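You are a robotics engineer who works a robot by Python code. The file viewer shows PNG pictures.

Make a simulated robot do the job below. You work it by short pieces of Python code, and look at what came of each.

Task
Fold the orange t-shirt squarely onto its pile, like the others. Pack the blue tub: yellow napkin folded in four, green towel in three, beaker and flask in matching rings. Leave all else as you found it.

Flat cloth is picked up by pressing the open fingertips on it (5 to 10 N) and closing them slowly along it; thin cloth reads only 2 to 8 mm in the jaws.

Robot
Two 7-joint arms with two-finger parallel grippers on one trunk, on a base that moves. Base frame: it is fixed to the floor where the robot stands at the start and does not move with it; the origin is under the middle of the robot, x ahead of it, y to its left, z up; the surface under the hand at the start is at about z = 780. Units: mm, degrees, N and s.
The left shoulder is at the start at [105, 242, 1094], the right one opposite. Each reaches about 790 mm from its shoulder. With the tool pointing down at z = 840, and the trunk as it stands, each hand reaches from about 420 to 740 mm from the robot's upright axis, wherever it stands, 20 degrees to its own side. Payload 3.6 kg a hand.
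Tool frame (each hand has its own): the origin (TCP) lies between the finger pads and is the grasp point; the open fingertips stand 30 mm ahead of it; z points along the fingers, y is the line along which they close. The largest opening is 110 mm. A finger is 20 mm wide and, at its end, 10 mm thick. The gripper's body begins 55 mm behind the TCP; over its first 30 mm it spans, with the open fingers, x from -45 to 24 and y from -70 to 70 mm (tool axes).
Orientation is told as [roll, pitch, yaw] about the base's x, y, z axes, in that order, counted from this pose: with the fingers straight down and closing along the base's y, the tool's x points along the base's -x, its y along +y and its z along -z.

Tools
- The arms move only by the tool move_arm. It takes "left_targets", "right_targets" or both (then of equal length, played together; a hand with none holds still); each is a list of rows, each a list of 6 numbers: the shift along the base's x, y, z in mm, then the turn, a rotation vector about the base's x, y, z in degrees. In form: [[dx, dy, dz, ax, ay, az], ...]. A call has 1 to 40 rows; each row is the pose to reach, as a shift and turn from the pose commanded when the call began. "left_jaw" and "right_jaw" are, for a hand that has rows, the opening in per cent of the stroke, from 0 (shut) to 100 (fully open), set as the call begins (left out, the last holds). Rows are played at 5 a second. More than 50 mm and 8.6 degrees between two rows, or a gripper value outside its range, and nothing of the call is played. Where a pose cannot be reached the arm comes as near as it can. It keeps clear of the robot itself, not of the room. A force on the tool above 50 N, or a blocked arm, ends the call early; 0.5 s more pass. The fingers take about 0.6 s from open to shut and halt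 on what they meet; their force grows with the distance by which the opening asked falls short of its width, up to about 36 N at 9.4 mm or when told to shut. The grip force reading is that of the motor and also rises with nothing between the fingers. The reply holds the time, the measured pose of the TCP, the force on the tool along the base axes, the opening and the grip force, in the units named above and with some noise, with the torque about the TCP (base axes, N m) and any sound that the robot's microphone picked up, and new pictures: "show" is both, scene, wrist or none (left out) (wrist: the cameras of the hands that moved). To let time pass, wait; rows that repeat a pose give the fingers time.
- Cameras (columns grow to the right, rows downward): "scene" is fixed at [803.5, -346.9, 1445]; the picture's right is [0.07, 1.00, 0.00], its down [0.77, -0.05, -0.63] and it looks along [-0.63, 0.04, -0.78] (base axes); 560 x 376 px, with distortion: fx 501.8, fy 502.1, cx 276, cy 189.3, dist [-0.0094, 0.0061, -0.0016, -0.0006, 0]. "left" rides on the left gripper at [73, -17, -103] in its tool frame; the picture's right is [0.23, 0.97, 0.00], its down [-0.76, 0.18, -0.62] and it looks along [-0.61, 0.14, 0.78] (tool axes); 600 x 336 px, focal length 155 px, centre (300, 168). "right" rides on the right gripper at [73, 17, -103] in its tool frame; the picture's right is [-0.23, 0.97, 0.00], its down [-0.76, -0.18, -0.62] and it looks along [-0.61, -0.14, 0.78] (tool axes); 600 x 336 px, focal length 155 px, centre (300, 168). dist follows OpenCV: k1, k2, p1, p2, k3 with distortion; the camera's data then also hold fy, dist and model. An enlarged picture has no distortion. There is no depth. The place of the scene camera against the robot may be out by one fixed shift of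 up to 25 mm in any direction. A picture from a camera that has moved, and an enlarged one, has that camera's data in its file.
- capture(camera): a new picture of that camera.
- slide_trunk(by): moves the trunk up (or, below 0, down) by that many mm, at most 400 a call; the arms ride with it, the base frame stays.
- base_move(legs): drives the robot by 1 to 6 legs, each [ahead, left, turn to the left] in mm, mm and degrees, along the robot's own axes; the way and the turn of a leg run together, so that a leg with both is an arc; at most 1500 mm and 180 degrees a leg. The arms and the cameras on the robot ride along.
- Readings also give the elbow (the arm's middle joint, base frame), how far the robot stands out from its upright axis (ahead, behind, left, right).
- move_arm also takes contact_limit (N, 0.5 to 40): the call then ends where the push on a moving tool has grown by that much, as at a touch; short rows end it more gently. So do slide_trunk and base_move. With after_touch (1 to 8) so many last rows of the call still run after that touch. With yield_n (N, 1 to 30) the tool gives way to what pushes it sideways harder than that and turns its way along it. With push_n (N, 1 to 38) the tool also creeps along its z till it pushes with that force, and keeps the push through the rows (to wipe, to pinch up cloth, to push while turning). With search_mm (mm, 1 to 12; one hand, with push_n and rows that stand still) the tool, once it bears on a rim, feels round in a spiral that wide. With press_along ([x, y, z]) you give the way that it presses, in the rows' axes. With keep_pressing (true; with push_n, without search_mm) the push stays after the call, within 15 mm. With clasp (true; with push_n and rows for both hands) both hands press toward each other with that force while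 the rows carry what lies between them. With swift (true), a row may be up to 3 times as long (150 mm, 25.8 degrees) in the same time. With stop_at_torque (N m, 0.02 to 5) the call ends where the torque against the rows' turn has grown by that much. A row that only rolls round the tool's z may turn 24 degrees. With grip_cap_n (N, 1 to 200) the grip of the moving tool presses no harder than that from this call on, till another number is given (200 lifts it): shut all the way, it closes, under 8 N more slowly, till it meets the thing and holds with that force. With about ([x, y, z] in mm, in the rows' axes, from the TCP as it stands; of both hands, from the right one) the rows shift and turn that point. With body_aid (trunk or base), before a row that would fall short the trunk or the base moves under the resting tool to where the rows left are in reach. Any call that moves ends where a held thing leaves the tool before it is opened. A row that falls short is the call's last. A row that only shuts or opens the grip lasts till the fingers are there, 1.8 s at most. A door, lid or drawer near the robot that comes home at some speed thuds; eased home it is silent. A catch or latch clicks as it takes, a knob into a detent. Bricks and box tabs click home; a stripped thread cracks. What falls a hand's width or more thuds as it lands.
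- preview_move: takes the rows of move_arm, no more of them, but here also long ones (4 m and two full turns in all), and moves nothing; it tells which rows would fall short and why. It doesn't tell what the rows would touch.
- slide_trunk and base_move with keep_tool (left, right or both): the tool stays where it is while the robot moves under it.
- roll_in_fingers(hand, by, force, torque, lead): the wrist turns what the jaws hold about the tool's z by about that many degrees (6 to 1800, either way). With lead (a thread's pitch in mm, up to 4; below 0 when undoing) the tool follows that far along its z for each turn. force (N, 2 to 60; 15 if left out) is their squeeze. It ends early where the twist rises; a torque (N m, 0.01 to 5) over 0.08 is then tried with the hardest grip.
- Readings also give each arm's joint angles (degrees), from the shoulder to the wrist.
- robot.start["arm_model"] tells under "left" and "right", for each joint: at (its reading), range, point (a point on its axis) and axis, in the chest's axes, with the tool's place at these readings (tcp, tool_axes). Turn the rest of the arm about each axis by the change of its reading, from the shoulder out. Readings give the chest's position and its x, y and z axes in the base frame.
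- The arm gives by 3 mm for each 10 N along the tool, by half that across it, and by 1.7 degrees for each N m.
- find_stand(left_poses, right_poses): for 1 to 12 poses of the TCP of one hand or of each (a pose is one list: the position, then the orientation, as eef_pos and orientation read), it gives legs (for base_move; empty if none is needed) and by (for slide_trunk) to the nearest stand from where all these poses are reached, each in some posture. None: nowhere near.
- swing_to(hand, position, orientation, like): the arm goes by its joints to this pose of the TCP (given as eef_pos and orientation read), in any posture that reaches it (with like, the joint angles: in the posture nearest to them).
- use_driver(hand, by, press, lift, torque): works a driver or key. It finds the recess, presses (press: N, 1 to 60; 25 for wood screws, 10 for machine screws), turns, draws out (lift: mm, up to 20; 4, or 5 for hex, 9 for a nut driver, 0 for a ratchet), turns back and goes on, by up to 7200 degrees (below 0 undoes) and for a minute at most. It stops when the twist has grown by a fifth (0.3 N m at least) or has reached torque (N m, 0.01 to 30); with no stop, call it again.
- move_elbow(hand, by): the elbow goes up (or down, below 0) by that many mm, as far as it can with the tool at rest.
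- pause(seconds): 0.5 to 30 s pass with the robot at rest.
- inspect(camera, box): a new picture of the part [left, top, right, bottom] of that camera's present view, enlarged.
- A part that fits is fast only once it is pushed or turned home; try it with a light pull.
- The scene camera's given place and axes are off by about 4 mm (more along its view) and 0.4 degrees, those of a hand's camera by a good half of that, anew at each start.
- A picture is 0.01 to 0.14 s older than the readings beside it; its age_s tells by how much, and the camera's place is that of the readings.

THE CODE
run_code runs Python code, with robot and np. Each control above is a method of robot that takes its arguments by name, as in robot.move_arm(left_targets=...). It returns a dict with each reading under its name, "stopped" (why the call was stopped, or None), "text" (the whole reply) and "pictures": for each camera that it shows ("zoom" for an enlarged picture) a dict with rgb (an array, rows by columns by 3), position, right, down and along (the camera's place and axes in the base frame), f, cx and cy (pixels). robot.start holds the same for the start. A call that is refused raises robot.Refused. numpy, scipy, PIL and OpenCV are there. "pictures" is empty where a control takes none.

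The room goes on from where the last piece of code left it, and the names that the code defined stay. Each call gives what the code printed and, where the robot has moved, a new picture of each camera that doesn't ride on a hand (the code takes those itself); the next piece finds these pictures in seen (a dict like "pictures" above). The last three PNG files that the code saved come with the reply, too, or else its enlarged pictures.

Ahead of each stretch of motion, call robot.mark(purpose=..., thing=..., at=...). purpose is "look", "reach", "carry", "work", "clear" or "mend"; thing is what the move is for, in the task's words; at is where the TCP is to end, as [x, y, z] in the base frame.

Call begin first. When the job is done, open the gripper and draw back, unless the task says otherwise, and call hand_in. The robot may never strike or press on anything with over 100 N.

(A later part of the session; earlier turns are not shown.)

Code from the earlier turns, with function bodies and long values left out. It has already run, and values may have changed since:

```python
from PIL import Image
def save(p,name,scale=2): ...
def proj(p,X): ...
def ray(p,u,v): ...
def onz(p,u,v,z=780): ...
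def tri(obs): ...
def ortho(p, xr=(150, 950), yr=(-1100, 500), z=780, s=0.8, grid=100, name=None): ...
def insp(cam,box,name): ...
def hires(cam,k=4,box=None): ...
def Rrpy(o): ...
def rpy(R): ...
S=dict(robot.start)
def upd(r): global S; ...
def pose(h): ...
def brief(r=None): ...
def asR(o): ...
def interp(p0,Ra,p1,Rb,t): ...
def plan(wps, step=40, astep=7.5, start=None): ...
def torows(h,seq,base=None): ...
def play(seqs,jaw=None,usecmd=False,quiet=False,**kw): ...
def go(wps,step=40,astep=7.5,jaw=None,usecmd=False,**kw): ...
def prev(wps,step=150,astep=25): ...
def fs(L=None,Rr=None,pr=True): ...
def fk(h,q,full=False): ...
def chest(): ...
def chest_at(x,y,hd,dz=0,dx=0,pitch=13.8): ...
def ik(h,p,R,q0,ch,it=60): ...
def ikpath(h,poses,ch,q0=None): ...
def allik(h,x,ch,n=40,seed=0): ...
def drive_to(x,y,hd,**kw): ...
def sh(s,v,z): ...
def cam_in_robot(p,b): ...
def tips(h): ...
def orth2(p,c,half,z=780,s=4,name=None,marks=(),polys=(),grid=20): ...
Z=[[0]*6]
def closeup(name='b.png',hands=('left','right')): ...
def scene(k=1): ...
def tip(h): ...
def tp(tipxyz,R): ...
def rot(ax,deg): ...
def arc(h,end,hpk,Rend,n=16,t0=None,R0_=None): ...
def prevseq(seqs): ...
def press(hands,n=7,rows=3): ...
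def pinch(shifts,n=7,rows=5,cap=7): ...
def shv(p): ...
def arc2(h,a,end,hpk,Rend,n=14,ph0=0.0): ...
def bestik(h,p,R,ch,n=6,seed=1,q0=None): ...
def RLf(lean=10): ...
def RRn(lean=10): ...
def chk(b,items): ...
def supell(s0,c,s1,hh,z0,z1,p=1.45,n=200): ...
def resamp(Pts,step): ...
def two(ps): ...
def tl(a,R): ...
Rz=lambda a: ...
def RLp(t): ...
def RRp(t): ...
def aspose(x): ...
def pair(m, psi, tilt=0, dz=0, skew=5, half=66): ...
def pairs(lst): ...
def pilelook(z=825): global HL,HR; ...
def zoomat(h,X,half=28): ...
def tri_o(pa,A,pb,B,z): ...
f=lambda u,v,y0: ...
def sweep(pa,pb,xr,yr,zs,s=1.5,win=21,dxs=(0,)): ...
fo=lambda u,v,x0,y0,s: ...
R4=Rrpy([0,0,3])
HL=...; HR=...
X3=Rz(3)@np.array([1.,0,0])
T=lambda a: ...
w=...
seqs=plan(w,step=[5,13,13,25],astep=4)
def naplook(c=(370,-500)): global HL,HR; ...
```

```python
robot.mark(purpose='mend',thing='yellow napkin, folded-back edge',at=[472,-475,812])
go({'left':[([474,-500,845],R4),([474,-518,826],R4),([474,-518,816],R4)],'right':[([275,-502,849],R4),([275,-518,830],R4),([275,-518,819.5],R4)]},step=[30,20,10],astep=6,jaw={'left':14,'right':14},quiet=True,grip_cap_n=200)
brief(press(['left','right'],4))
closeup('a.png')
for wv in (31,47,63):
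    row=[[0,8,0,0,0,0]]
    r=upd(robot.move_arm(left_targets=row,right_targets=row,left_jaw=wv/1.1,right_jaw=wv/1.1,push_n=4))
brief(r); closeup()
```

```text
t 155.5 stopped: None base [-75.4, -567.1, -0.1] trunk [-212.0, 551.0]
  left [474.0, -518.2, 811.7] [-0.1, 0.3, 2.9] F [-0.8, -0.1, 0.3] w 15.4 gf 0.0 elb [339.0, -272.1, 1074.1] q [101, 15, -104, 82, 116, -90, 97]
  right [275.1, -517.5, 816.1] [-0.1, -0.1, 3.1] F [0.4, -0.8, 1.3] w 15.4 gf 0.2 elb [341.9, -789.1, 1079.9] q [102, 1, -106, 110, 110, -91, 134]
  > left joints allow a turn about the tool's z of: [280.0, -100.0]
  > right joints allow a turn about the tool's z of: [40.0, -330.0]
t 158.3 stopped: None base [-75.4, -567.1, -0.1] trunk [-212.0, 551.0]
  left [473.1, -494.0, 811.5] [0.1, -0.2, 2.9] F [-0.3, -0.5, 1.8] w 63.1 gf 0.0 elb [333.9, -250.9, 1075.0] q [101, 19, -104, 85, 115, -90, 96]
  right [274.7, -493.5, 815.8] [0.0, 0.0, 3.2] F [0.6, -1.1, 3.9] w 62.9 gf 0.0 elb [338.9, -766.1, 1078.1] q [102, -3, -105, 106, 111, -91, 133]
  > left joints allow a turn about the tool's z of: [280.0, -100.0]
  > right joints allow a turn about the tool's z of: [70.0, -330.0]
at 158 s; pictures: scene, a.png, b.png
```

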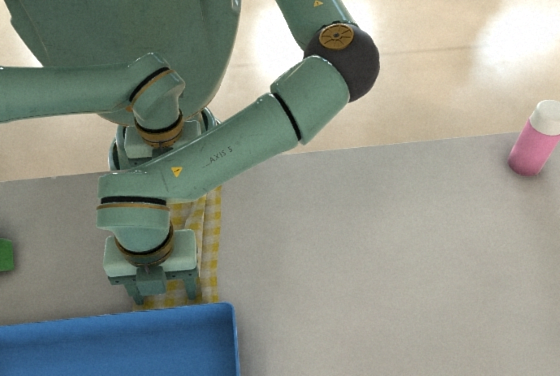

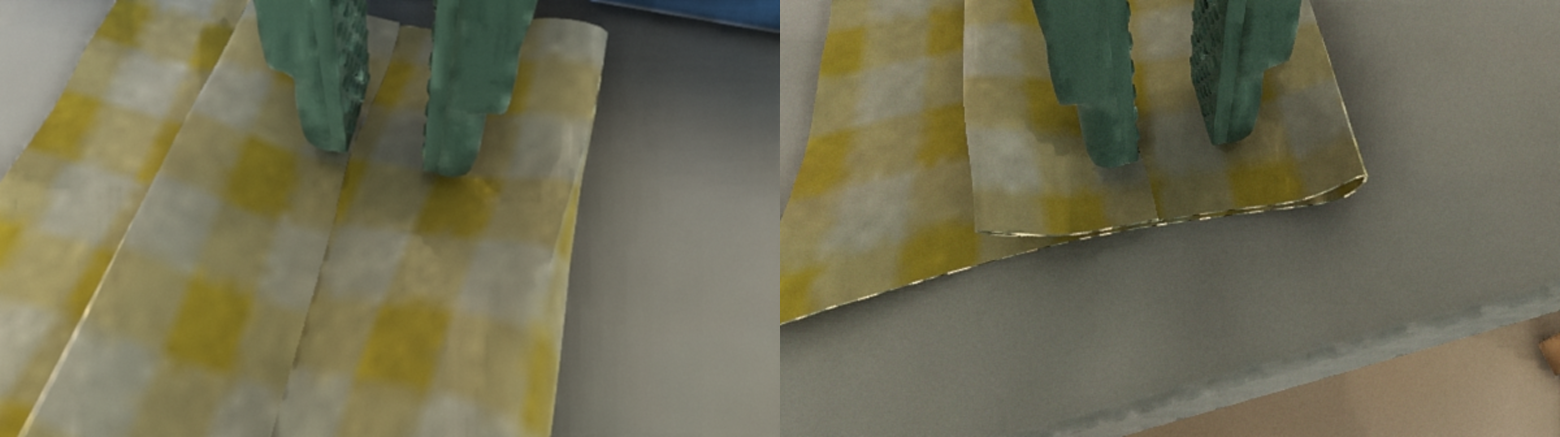

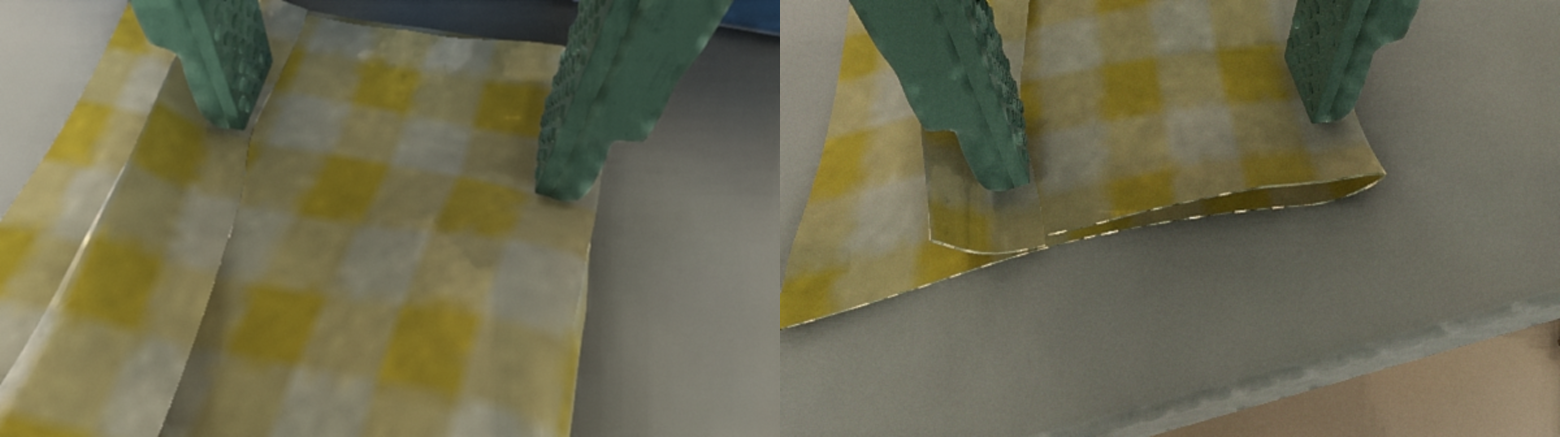

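```python
for i,wv in enumerate((79,95,110)):
    row=[[0,7,0,0.9 if i==0 else 0,0,0]]
    r=upd(robot.move_arm(left_targets=row,right_targets=row,left_jaw=wv/1.1,right_jaw=wv/1.1,push_n=6))
brief(r)
HL=hires('left',4,(0,0,600,252)); HR=hires('right',4,(0,0,600,252))
Image.fromarray(np.hstack([HL['rgb'][100:800,700:1700][::-1,::-1],HR['rgb'][100:800,700:1700][::-1,::-1]])).resize((1600,560),Image.LANCZOS).save('b.png')
```

```text
t 161.0 stopped: None base [-75.4, -567.1, -0.1] trunk [-212.0, 551.0]
  left [473.3, -473.9, 810.3] [1.3, 0.2, 2.9] F [-0.8, -1.3, 3.3] w 109.8 gf 0.1 elb [331.0, -237.8, 1076.2] q [102, 22, -104, 86, 116, -91, 95]
  right [274.7, -473.2, 814.9] [1.0, -0.2, 3.2] F [-0.5, -2.2, 5.7] w 109.6 gf 0.0 elb [336.2, -749.9, 1075.0] q [101, -6, -104, 102, 111, -90, 132]
  > left joints allow a turn about the tool's z of: [280.0, -100.0]
  > right joints allow a turn about the tool's z of: [60.0, -330.0]
at 161 s; pictures: scene, b.png
```

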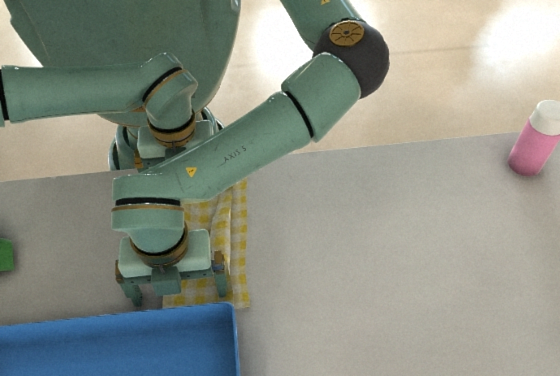

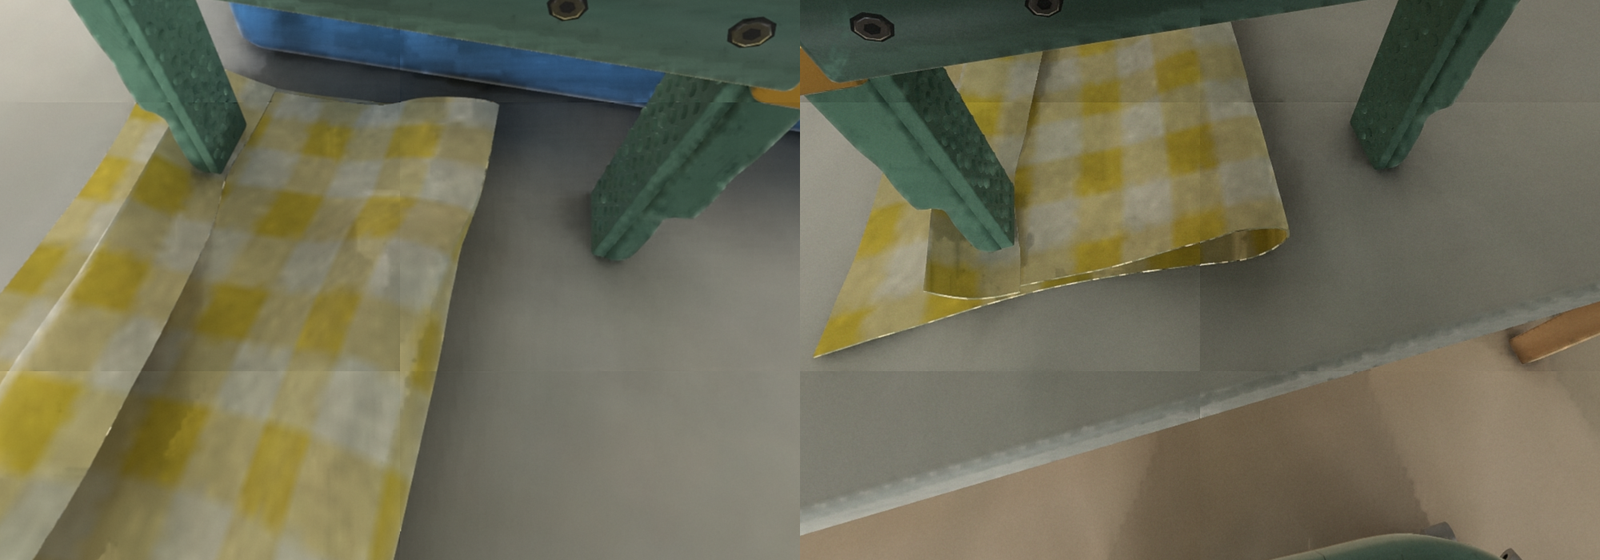

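```python
go({'left':[([473,-474,830],R4)],'right':[([275,-473,834],R4)]},step=20,quiet=True)
go({'left':[([472,-435,842],R4)],'right':[([275,-438,846],R4)]},step=14,jaw={'left':14,'right':14})
naplook((370,-440)); closeup()
```

```text
t 163.7 stopped: None base [-75.4, -567.0, -0.1] trunk [-212.0, 551.0]
  left [472.7, -435.4, 841.7] [-0.3, 0.0, 2.9] F [-0.3, 0.0, 0.0] w 15.4 gf 0.1 elb [316.9, -197.9, 1093.9] q [105, 30, -103, 92, 118, -92, 93]
  right [274.8, -438.5, 845.8] [-0.3, -0.1, 3.1] F [0.3, -0.2, -0.1] w 15.0 gf 0.0 elb [328.0, -715.0, 1098.1] q [106, -12, -102, 95, 118, -93, 132]
  > left joints allow a turn about the tool's z of: [280.0, -100.0]
  > right joints allow a turn about the tool's z of: [60.0, -330.0]
at 164 s; pictures: scene, a.png, b.png
```

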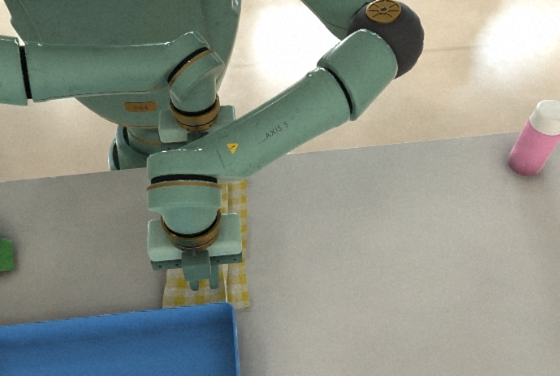

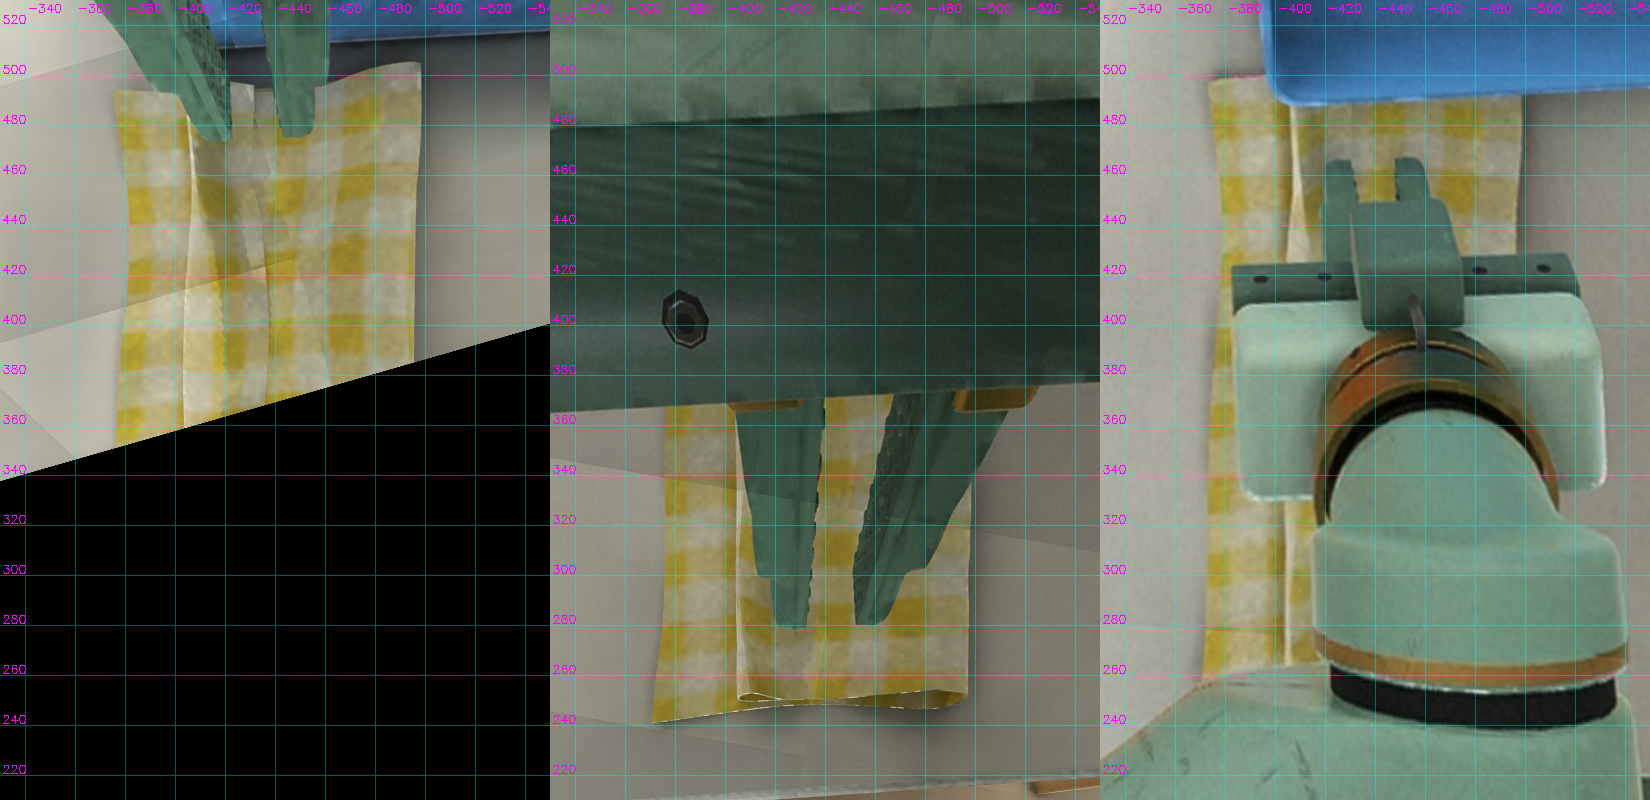

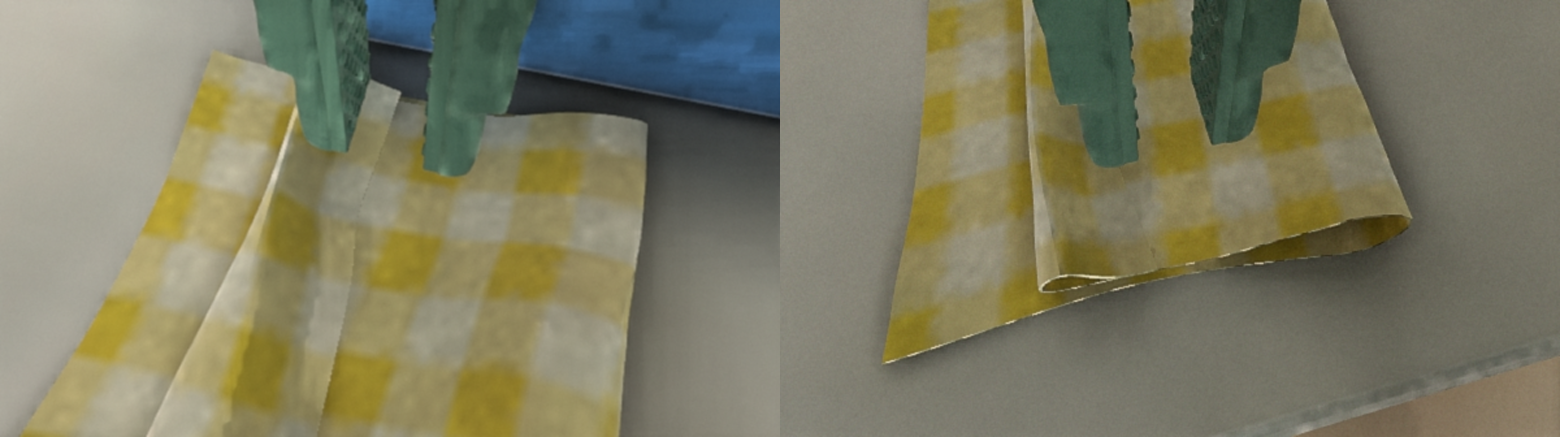

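```python
X1=Rz(1)@np.array([1.,0,0]); Y1=Rz(1)@np.array([0,1.,0])
def RLo(l,yaw=1): return Rz(yaw)@rot([1,0,0],-l)@Rrpy([0,0,-90])   # top leans to +y
def RRo(l,yaw=1): return Rz(yaw)@rot([1,0,0],l)@Rrpy([0,0,90])     # top leans to -y
print(RLo(28)[:,2],RRo(28)[:,2])
w={'left':[tp([465,-370,850],rot([1,0,0],-12)@Rrpy([0,0,-45])),tp([385,-385,835],RLo(26,-8)),tp([370,-436,805],RLo(28)),tp([370,-437,791],RLo(28))],
   'right':[tp([295,-520,850],rot([1,0,0],12)@Rrpy([0,0,45])),tp([355,-520,835],RRo(26,-8)),tp([370,-480,805],RRo(28)),tp([370,-479,794],RRo(28))]}
seqs=plan(w,step=[35,35,22,8],astep=8)
if prevseq(seqs):
    play(seqs,jaw={'left':100,'right':100},quiet=True)
    r=upd(robot.move_arm(right_targets=Z*4,push_n=10,press_along=[0,0,-1])); brief(r)
    print(S['right_ft_torque'],S['left_ft_torque'],tip('left'),tip('right'))
    HL=hires('left',4,(0,0,600,252)); HR=hires('right',4,(0,0,600,252))
    a=orth2(HL,(370,-440),(150,100),z=784,s=2.5,polys=tips('left')); b=orth2(HR,(370,-440),(150,100),z=787,s=2.5,polys=tips('right'))
    Image.fromarray(np.hstack([a,b])).save('a.png')
```

```text
[ 0.00819341 -0.46940006 -0.88294759] [-0.00819341  0.46940006 -0.88294759]
every row is in reach
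t 168.9 stopped: None base [-75.4, -567.1, -0.0] trunk [-212.0, 551.0]
  left [368.7, -422.7, 817.5] [0.0, -28.0, -88.9] F [-0.8, 0.2, 0.1] w 109.8 gf 0.2 elb [215.0, -88.2, 1008.1] q [77, 55, -79, 119, 104, -73, -8]
  right [370.4, -492.9, 815.1] [-0.2, -28.2, 91.3] F [-0.2, 0.1, 11.8] w 109.8 gf 0.1 elb [309.0, -865.0, 965.0] q [78, 15, -81, 101, 93, -80, 14]
  > right joints allow a turn about the tool's z of: [160.0, -180.0]
[0.15, 0.0, 0.03] [0.0, -0.08, 0.05] [ 368.9703796  -436.78155135  791.01157221] [ 370.18306704 -478.7248365   788.66105751]
at 169 s; pictures: scene, a.png
```

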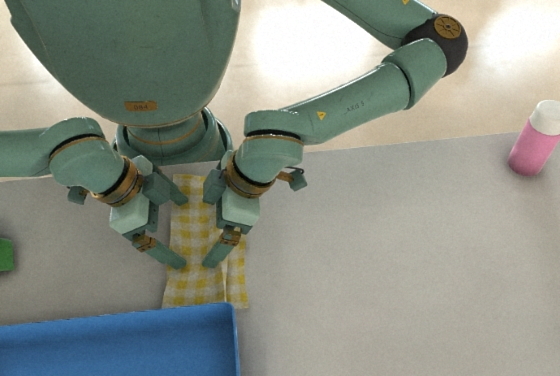

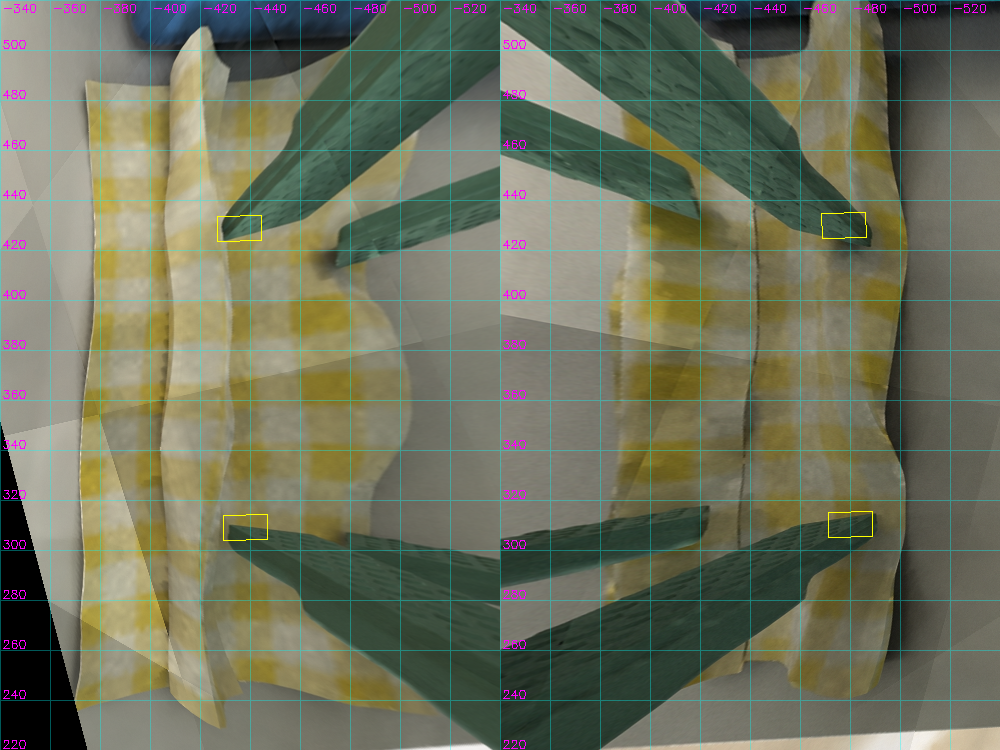

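```python
rows=[[0,0,-2,0,0,0],[0,0,-3.5,0,0,0],[0,0,-3.5,0,0,0]]+[[0,6*(k+1),-3.5,0,0,0] for k in range(11)]
r=upd(robot.move_arm(left_targets=rows,push_n=4,press_along=[0,0,-1])); brief(r)
print(S['left_ft_torque'],tip('left'))
HL=hires('left',4,(0,0,600,252)); HR=hires('right',4,(0,0,600,252))
a=orth2(HL,(370,-430),(150,100),z=784,s=2.5); b=orth2(scene(3),(370,-430),(150,100),z=784,s=2.5)
Image.fromarray(np.hstack([a,b])).save('a.png')
```

```text
t 172.2 stopped: None base [-75.4, -567.1, -0.1] trunk [-212.0, 551.0]
  left [368.6, -356.8, 810.1] [-0.1, -28.1, -88.6] F [-0.4, -1.1, 0.8] w 109.8 gf 0.0 elb [173.0, -56.9, 1021.2] q [74, 65, -77, 118, 111, -72, -22]
  right [370.4, -493.0, 815.1] [-0.2, -28.3, 91.2] F [-0.6, 0.8, 11.0] w 109.8 gf 0.1 elb [309.0, -865.0, 965.0] q [78, 15, -81, 101, 93, -80, 14]
  > left joints allow a turn about the tool's z of: [150.0, -200.0]
[0.01, -0.03, 0.1] [ 368.89289064 -370.92739613  783.63623433]
at 172 s; pictures: scene, a.png
```

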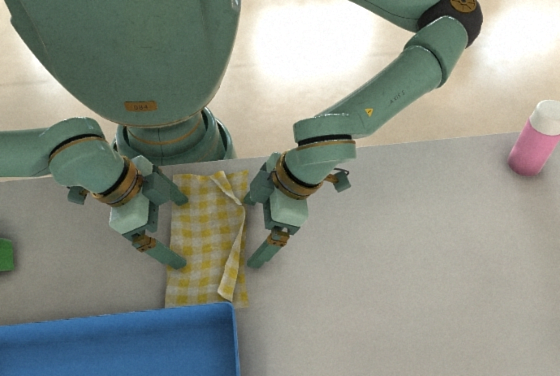

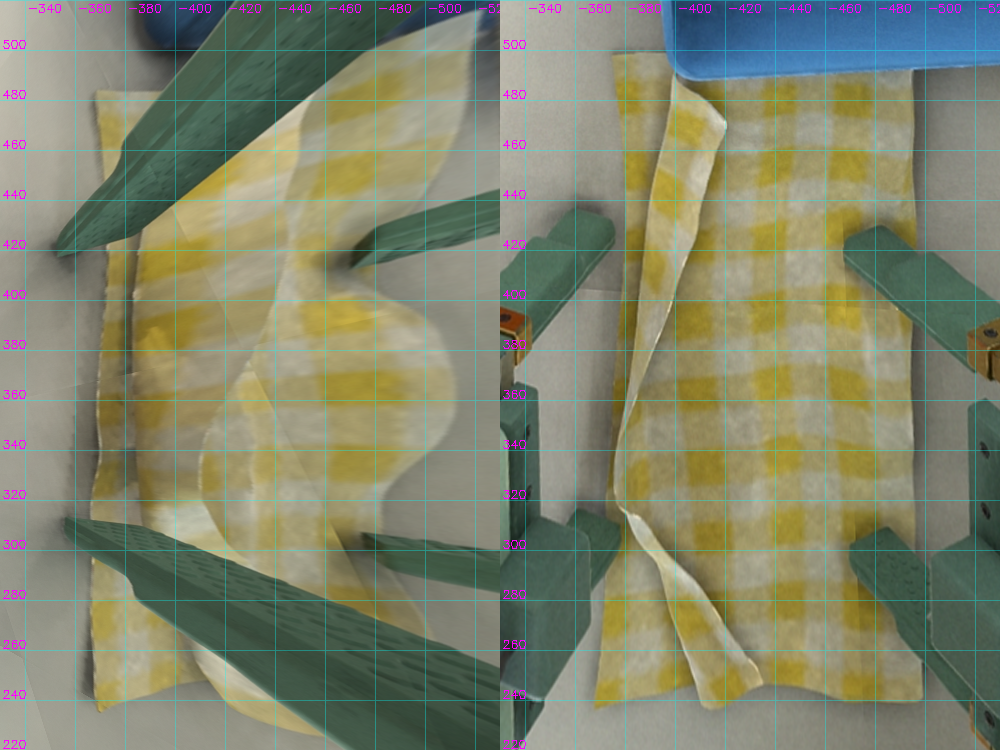

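```python
Rq=RLo(15)
wl=[tp([369,-372,815],RLo(24)),tp([366,-424,812],Rq),tp([368,-424,786],Rq),tp([412,-402,785],Rq),tp([426,-360,784],Rq),
    tp([400,-375,815],Rq),tp([362,-418,812],Rq),tp([360,-418,786],Rq),tp([322,-402,785],Rq),tp([308,-355,784],Rq),tp([325,-335,840],Rq)]
seqs=plan({'left':wl},step=[20,28,14,12,12,25,28,14,12,12,28],astep=6)
if prevseq(seqs):
    play(seqs)
    HL=hires('left',4,(0,0,600,252))
    a=orth2(HL,(370,-430),(150,100),z=784,s=2.5); b=orth2(scene(3),(370,-430),(150,100),z=784,s=2.5)
    Image.fromarray(np.hstack([a,b])).save('a.png')
```

```text
every row is in reach
t 180.2 stopped: None base [-75.4, -567.1, -0.1] trunk [-212.0, 551.0]
  left [325.8, -327.1, 867.9] [0.2, -15.1, -89.1] F [-0.6, -0.1, -0.2] w 109.8 gf 0.1 elb [157.1, -41.9, 1058.1] q [85, 70, -78, 131, 116, -91, -3]
  right [370.4, -492.9, 815.1] [-0.2, -28.2, 91.2] F [-0.8, -0.1, 11.2] w 109.8 gf 0.2 elb [309.0, -865.0, 965.0] q [78, 15, -81, 101, 93, -80, 14]
  > left joints allow a turn about the tool's z of: [170.0, -180.0]
at 180 s; pictures: scene, a.png
```

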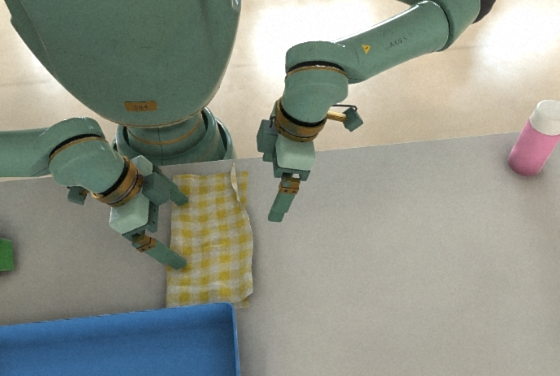

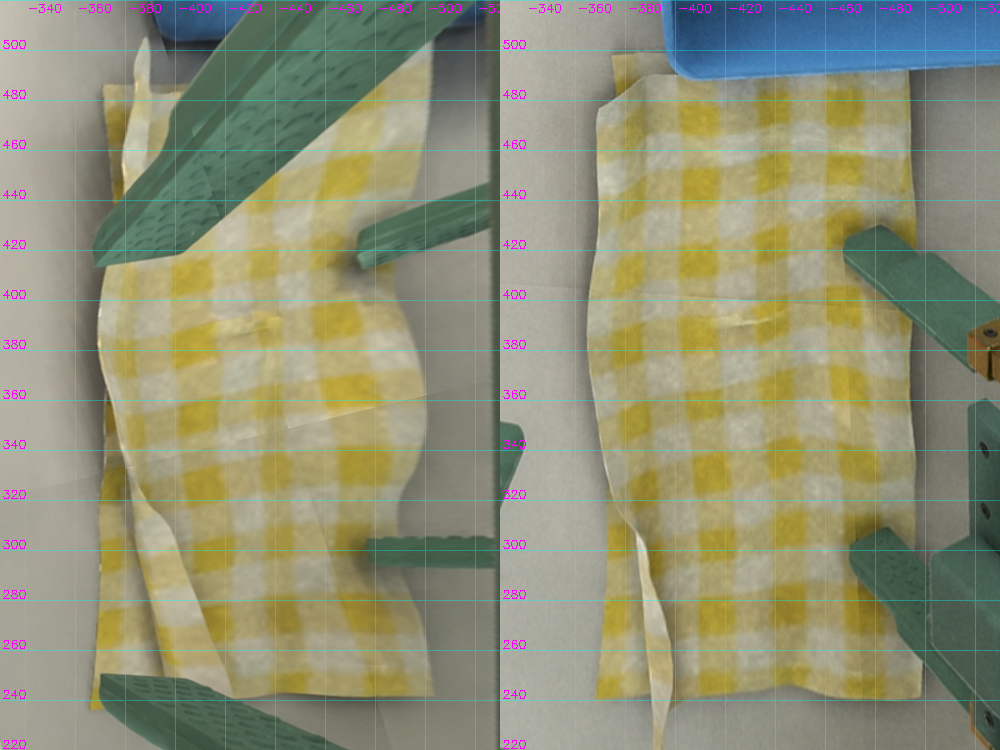

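```python
go({'left':[tp([318,-418,822],Rq),tp([316,-420,786],Rq)]},step=[32,15],quiet=True)
rows=[[0,0,-1,0,0,0]]+[[-1.2*(k+1),7*(k+1),-1,0,0,0] for k in range(7)]
r=upd(robot.move_arm(left_targets=rows,push_n=6,press_along=[0,0,-1])); brief(r)
go({'left':[tp([312,-366,815],Rq),tp([360,-345,880],RLo(15))],'right':[tp([370,-482,815],RRo(28)),tp([370,-520,885],RRo(15))]},step=[14,30],jaw={'left':50,'right':50})
HL=hires('left',4,(0,0,600,252)); HR=hires('right',4,(0,0,600,252))
a=orth2(HL,(370,-430),(150,100),z=784,s=2.5); c=orth2(HR,(370,-430),(150,100),z=787,s=2.5); b=orth2(scene(3),(370,-430),(150,100),z=784,s=2.5)
Image.fromarray(np.hstack([a,b,c])).save('a.png')
```

```text
t 183.8 stopped: None base [-75.4, -567.0, -0.1] trunk [-212.0, 551.0]
  left [307.8, -364.5, 812.0] [-0.4, -15.3, -88.7] F [0.1, -3.7, 5.4] w 109.8 gf 0.1 elb [178.1, -58.1, 1028.0] q [78, 64, -83, 132, 101, -84, 3]
  right [370.2, -492.7, 815.1] [-0.2, -28.3, 91.2] F [-0.6, 2.1, 9.1] w 109.8 gf 0.0 elb [309.0, -865.0, 965.0] q [78, 15, -81, 101, 93, -80, 14]
  > left joints allow a turn about the tool's z of: [170.0, -170.0]
t 185.9 stopped: None base [-75.4, -567.1, -0.1] trunk [-212.0, 551.0]
  left [359.7, -335.9, 907.6] [0.3, -14.6, -89.2] F [-0.9, 0.0, 0.0] w 54.5 gf 0.1 elb [185.8, -56.1, 1069.9] q [92, 65, -77, 125, 124, -98, 0]
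  right [370.3, -527.8, 909.2] [0.2, -14.7, 90.8] F [0.8, -0.6, -0.4] w 54.9 gf 0.1 elb [337.1, -861.9, 1067.1] q [98, 15, -84, 104, 116, -97, 28]
  > left joints allow a turn about the tool's z of: [210.0, -180.0]
  > right joints allow a turn about the tool's z of: [200.0, -230.0]
at 186 s; pictures: scene, a.png
```

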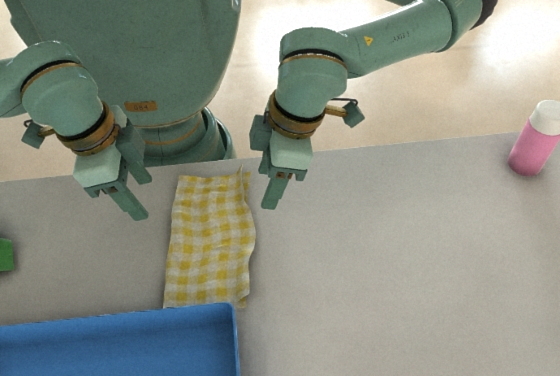

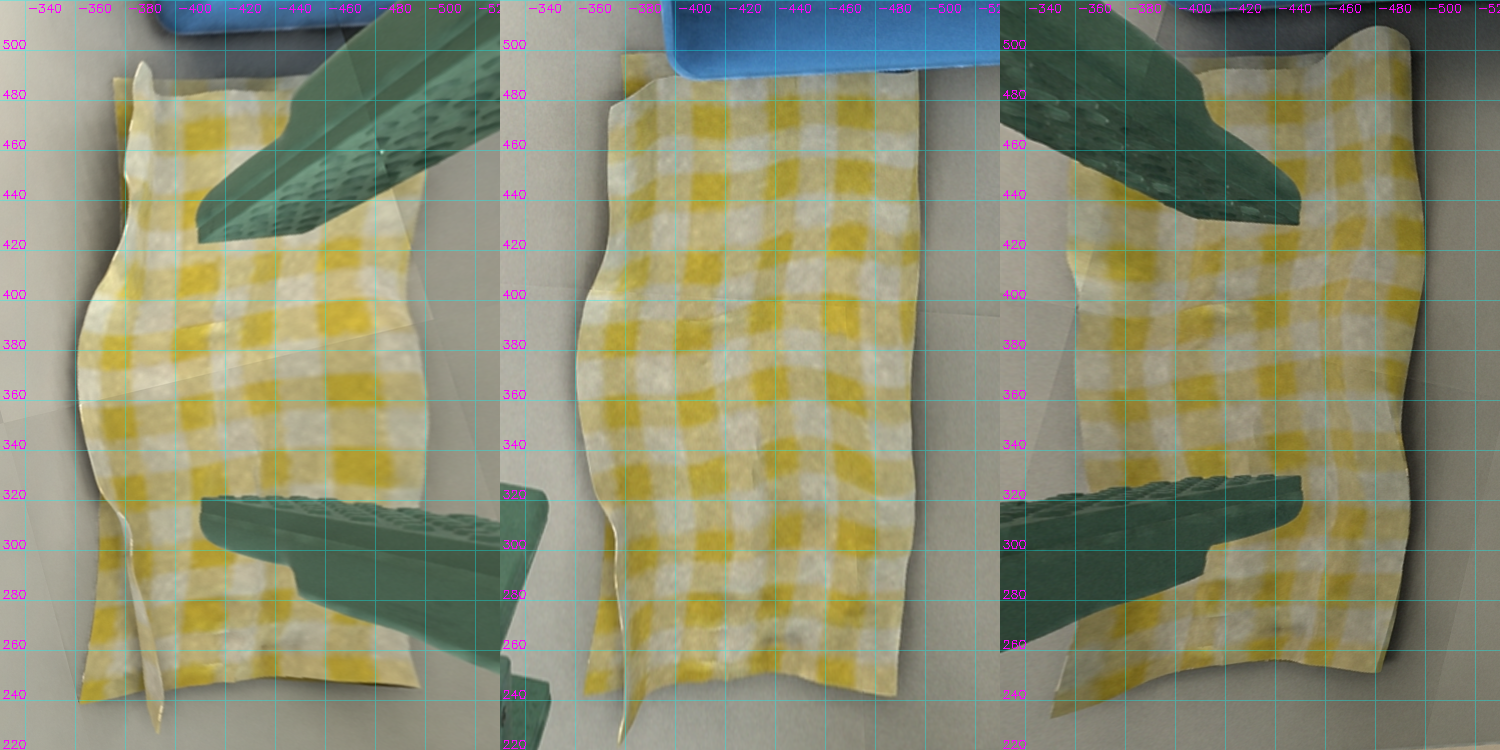

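```python
robot.mark(purpose='reach',thing='yellow napkin, middle',at=[368,-390,813])
RLn,RRn_=RLo(16,2),RRo(24,2)
w={'left':[tp([368,-396,815],RLn),tp([368,-398,788],RLn)],'right':[tp([371,-474,819],RRn_),tp([371,-472,792.5],RRn_)]}
seqs=plan(w,step=[32,14])
if prevseq(seqs):
    play(seqs,jaw={'left':60,'right':60},quiet=True,grip_cap_n=7.5)
    r=upd(robot.move_arm(left_targets=Z*3,right_targets=Z*3,push_n=7,press_along=[0,0,-1])); brief(r)
    r=upd(robot.move_arm(left_targets=Z*4,right_targets=Z*4,push_n=7,press_along=[0,0,-1],left_jaw=0,right_jaw=0)); brief(r)
    closeup()
    orth2(scene(3),(370,-430),(150,100),z=784,s=2.5,name='a.png')
```

```text
every row is in reach
t 188.2 stopped: None base [-75.4, -567.1, -0.1] trunk [-212.0, 551.0]
  left [367.0, -390.0, 812.1] [0.2, -16.0, -88.0] F [0.0, 0.8, 9.4] w 65.5 gf 0.0 elb [218.0, -89.0, 1016.1] q [79, 55, -81, 120, 104, -86, 1]
  right [371.3, -484.4, 815.8] [-0.2, -23.8, 91.9] F [1.5, -0.9, 7.2] w 65.9 gf 0.5 elb [318.0, -845.0, 978.9] q [81, 12, -84, 98, 96, -84, 16]
  > left joints allow a turn about the tool's z of: [170.0, -170.0]
  > right joints allow a turn about the tool's z of: [160.0, -190.0]
t 193.5 stopped: None base [-75.4, -567.0, -0.1] trunk [-212.0, 551.0]
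  left [366.5, -390.3, 811.9] [0.1, -16.2, -88.3] F [-0.9, -1.5, 8.0] w 2.9 gf 14.1 elb [217.9, -88.2, 1014.9] q [79, 55, -81, 120, 104, -86, 1]
  right [371.2, -484.4, 815.8] [-0.3, -24.3, 92.4] F [0.0, -1.2, 8.3] w 12.0 gf 7.1 elb [317.1, -846.1, 978.0] q [81, 12, -84, 98, 95, -83, 15]
  > left joints allow a turn about the tool's z of: [170.0, -170.0]
  > right joints allow a turn about the tool's z of: [160.0, -180.0]
at 194 s; pictures: scene, b.png, a.png
```

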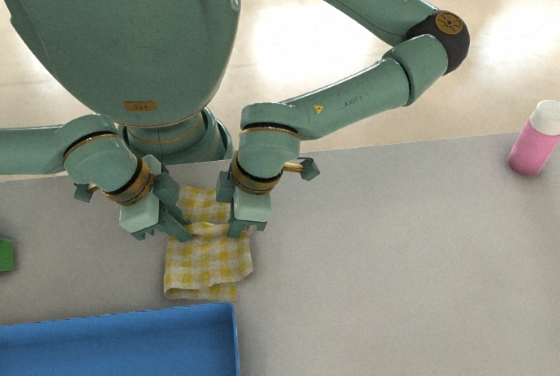

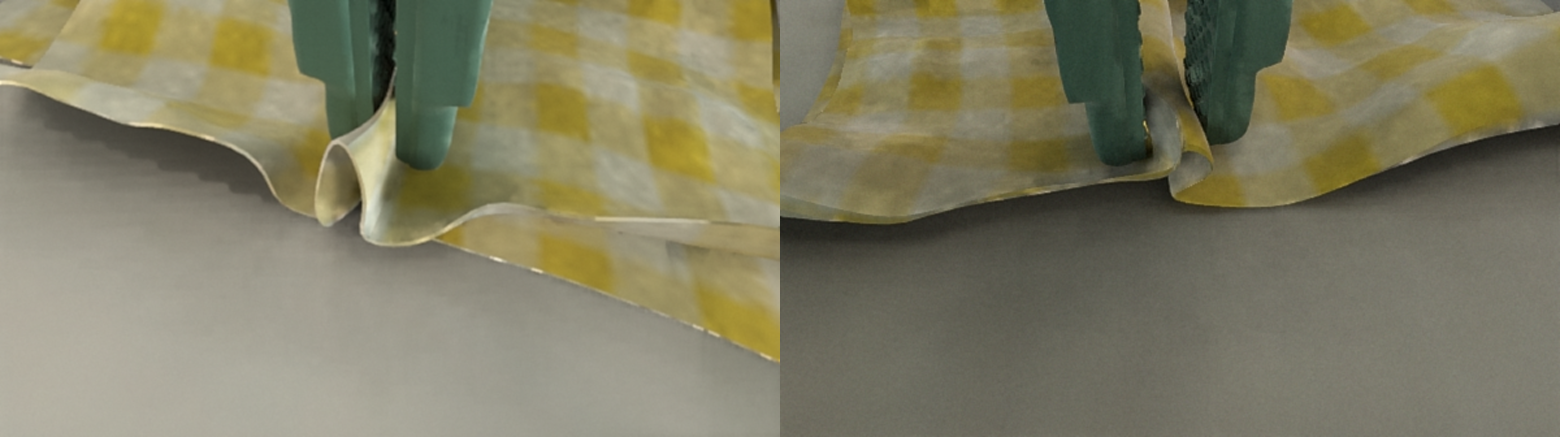

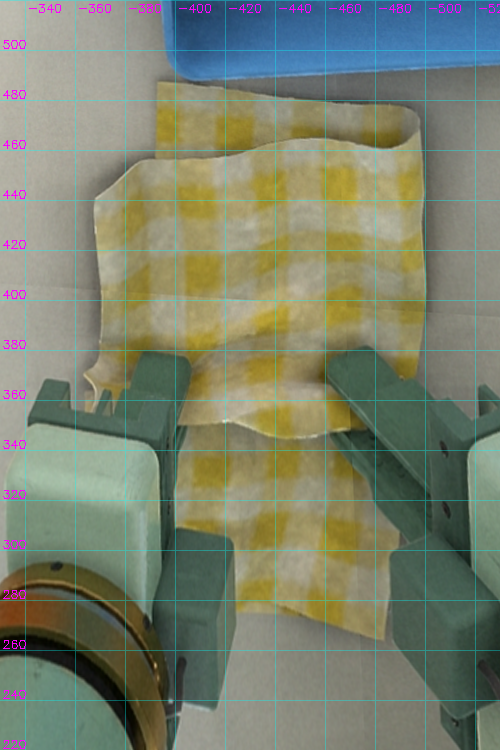

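```python
HL=hires('left',4,(0,0,600,252)); HR=hires('right',4,(0,0,600,252))
Image.fromarray(np.vstack([HL['rgb'][100:760,500:1900][::-1,::-1],HR['rgb'][100:760,500:1900][::-1,::-1]])).save('b.png')
a=orth2(HL,(370,-430),(150,100),z=781,s=2.5); c=orth2(HR,(370,-430),(150,100),z=785,s=2.5)
Image.fromarray(np.hstack([a,c])).save('a.png')
```

```text
at 194 s; pictures: b.png, a.png
```

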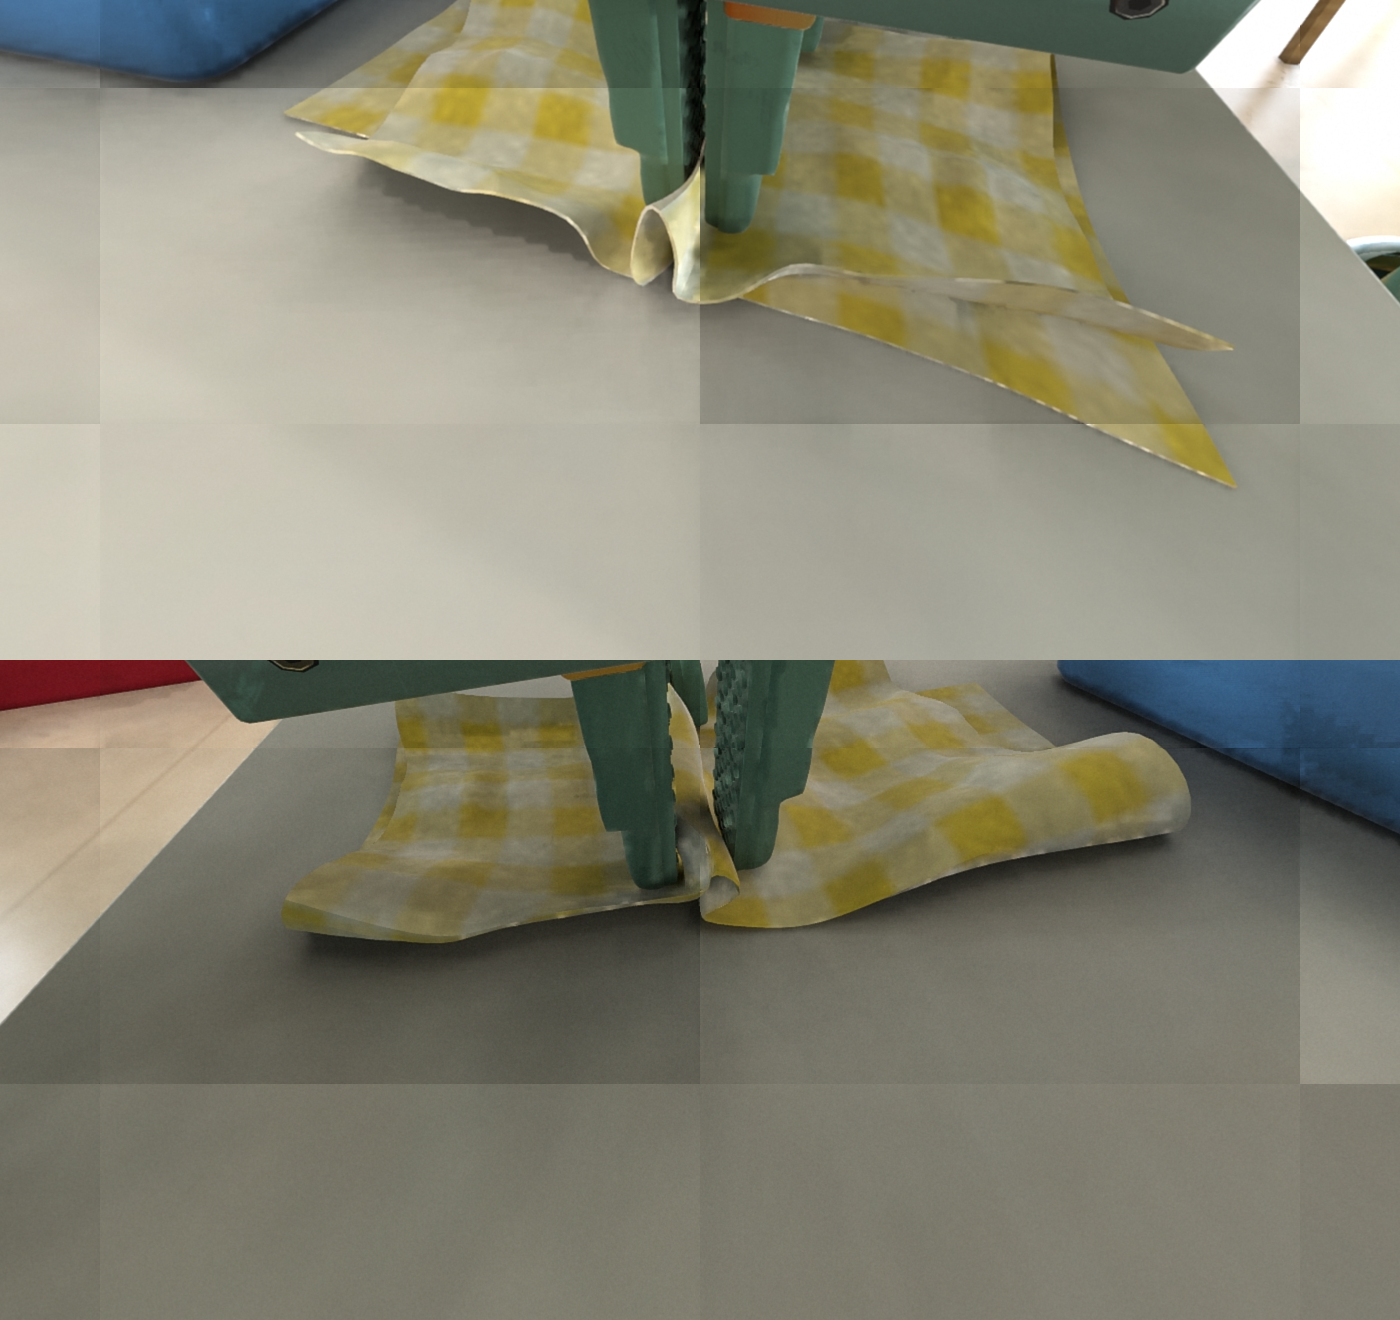

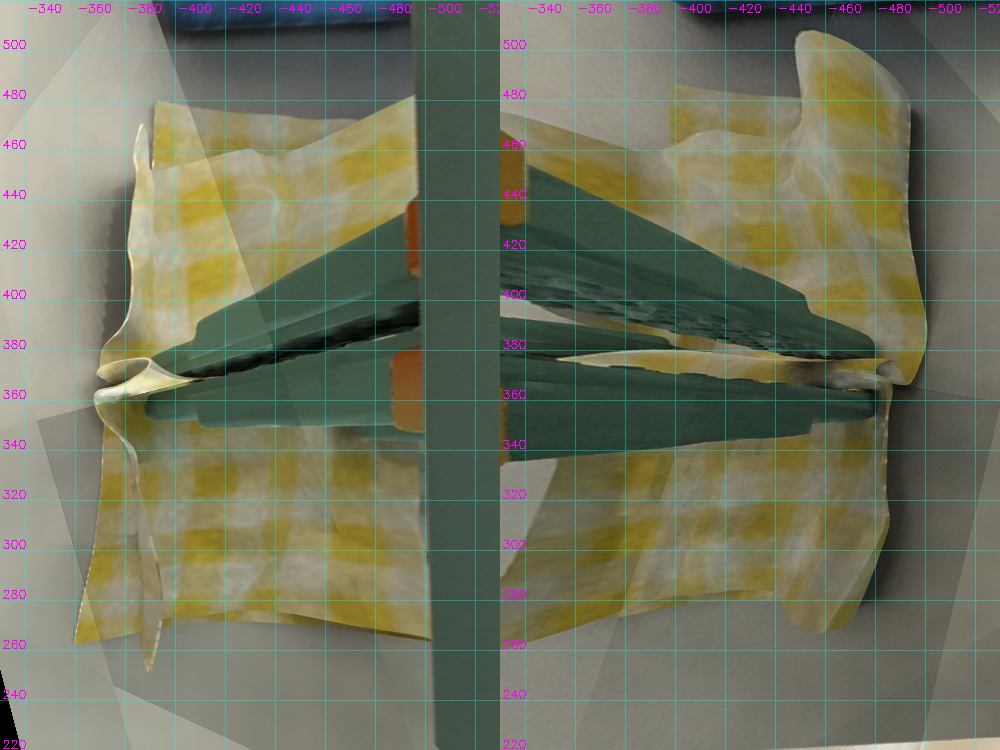

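```python
robot.mark(purpose='mend',thing='yellow napkin, middle',at=[367,-404,812])
r=upd(robot.move_arm(right_targets=Z*2,push_n=6,press_along=[0,0,-1],right_jaw=0,grip_cap_n=20))
go({'left':[tp([367,-400,792],RLn),tp([368,-412,792],RLn),tp([368,-412,786],RLn)]},step=[5,7,6],jaw={'left':34},quiet=True,grip_cap_n=7.9)
r=upd(robot.move_arm(left_targets=Z*3,push_n=9,press_along=[0,0,-1]))
closeup('a.png')
r=upd(robot.move_arm(left_targets=Z*3,push_n=9,press_along=[0,0,-1],left_jaw=0)); brief(r)
closeup()
```

```text
t 200.0 stopped: None base [-75.4, -567.1, -0.1] trunk [-212.0, 551.0]
  left [367.8, -403.6, 812.1] [0.1, -15.8, -88.2] F [-1.6, -0.8, 7.9] w 2.7 gf 16.3 elb [228.0, -98.0, 1013.0] q [80, 52, -81, 120, 104, -87, 4]
  right [370.8, -484.0, 816.6] [0.1, -24.1, 92.0] F [0.3, -0.1, 7.7] w 2.7 gf 21.0 elb [317.9, -845.0, 978.8] q [81, 12, -84, 98, 96, -84, 16]
  > left joints allow a turn about the tool's z of: [180.0, -170.0]
at 200 s; pictures: scene, a.png, b.png
```

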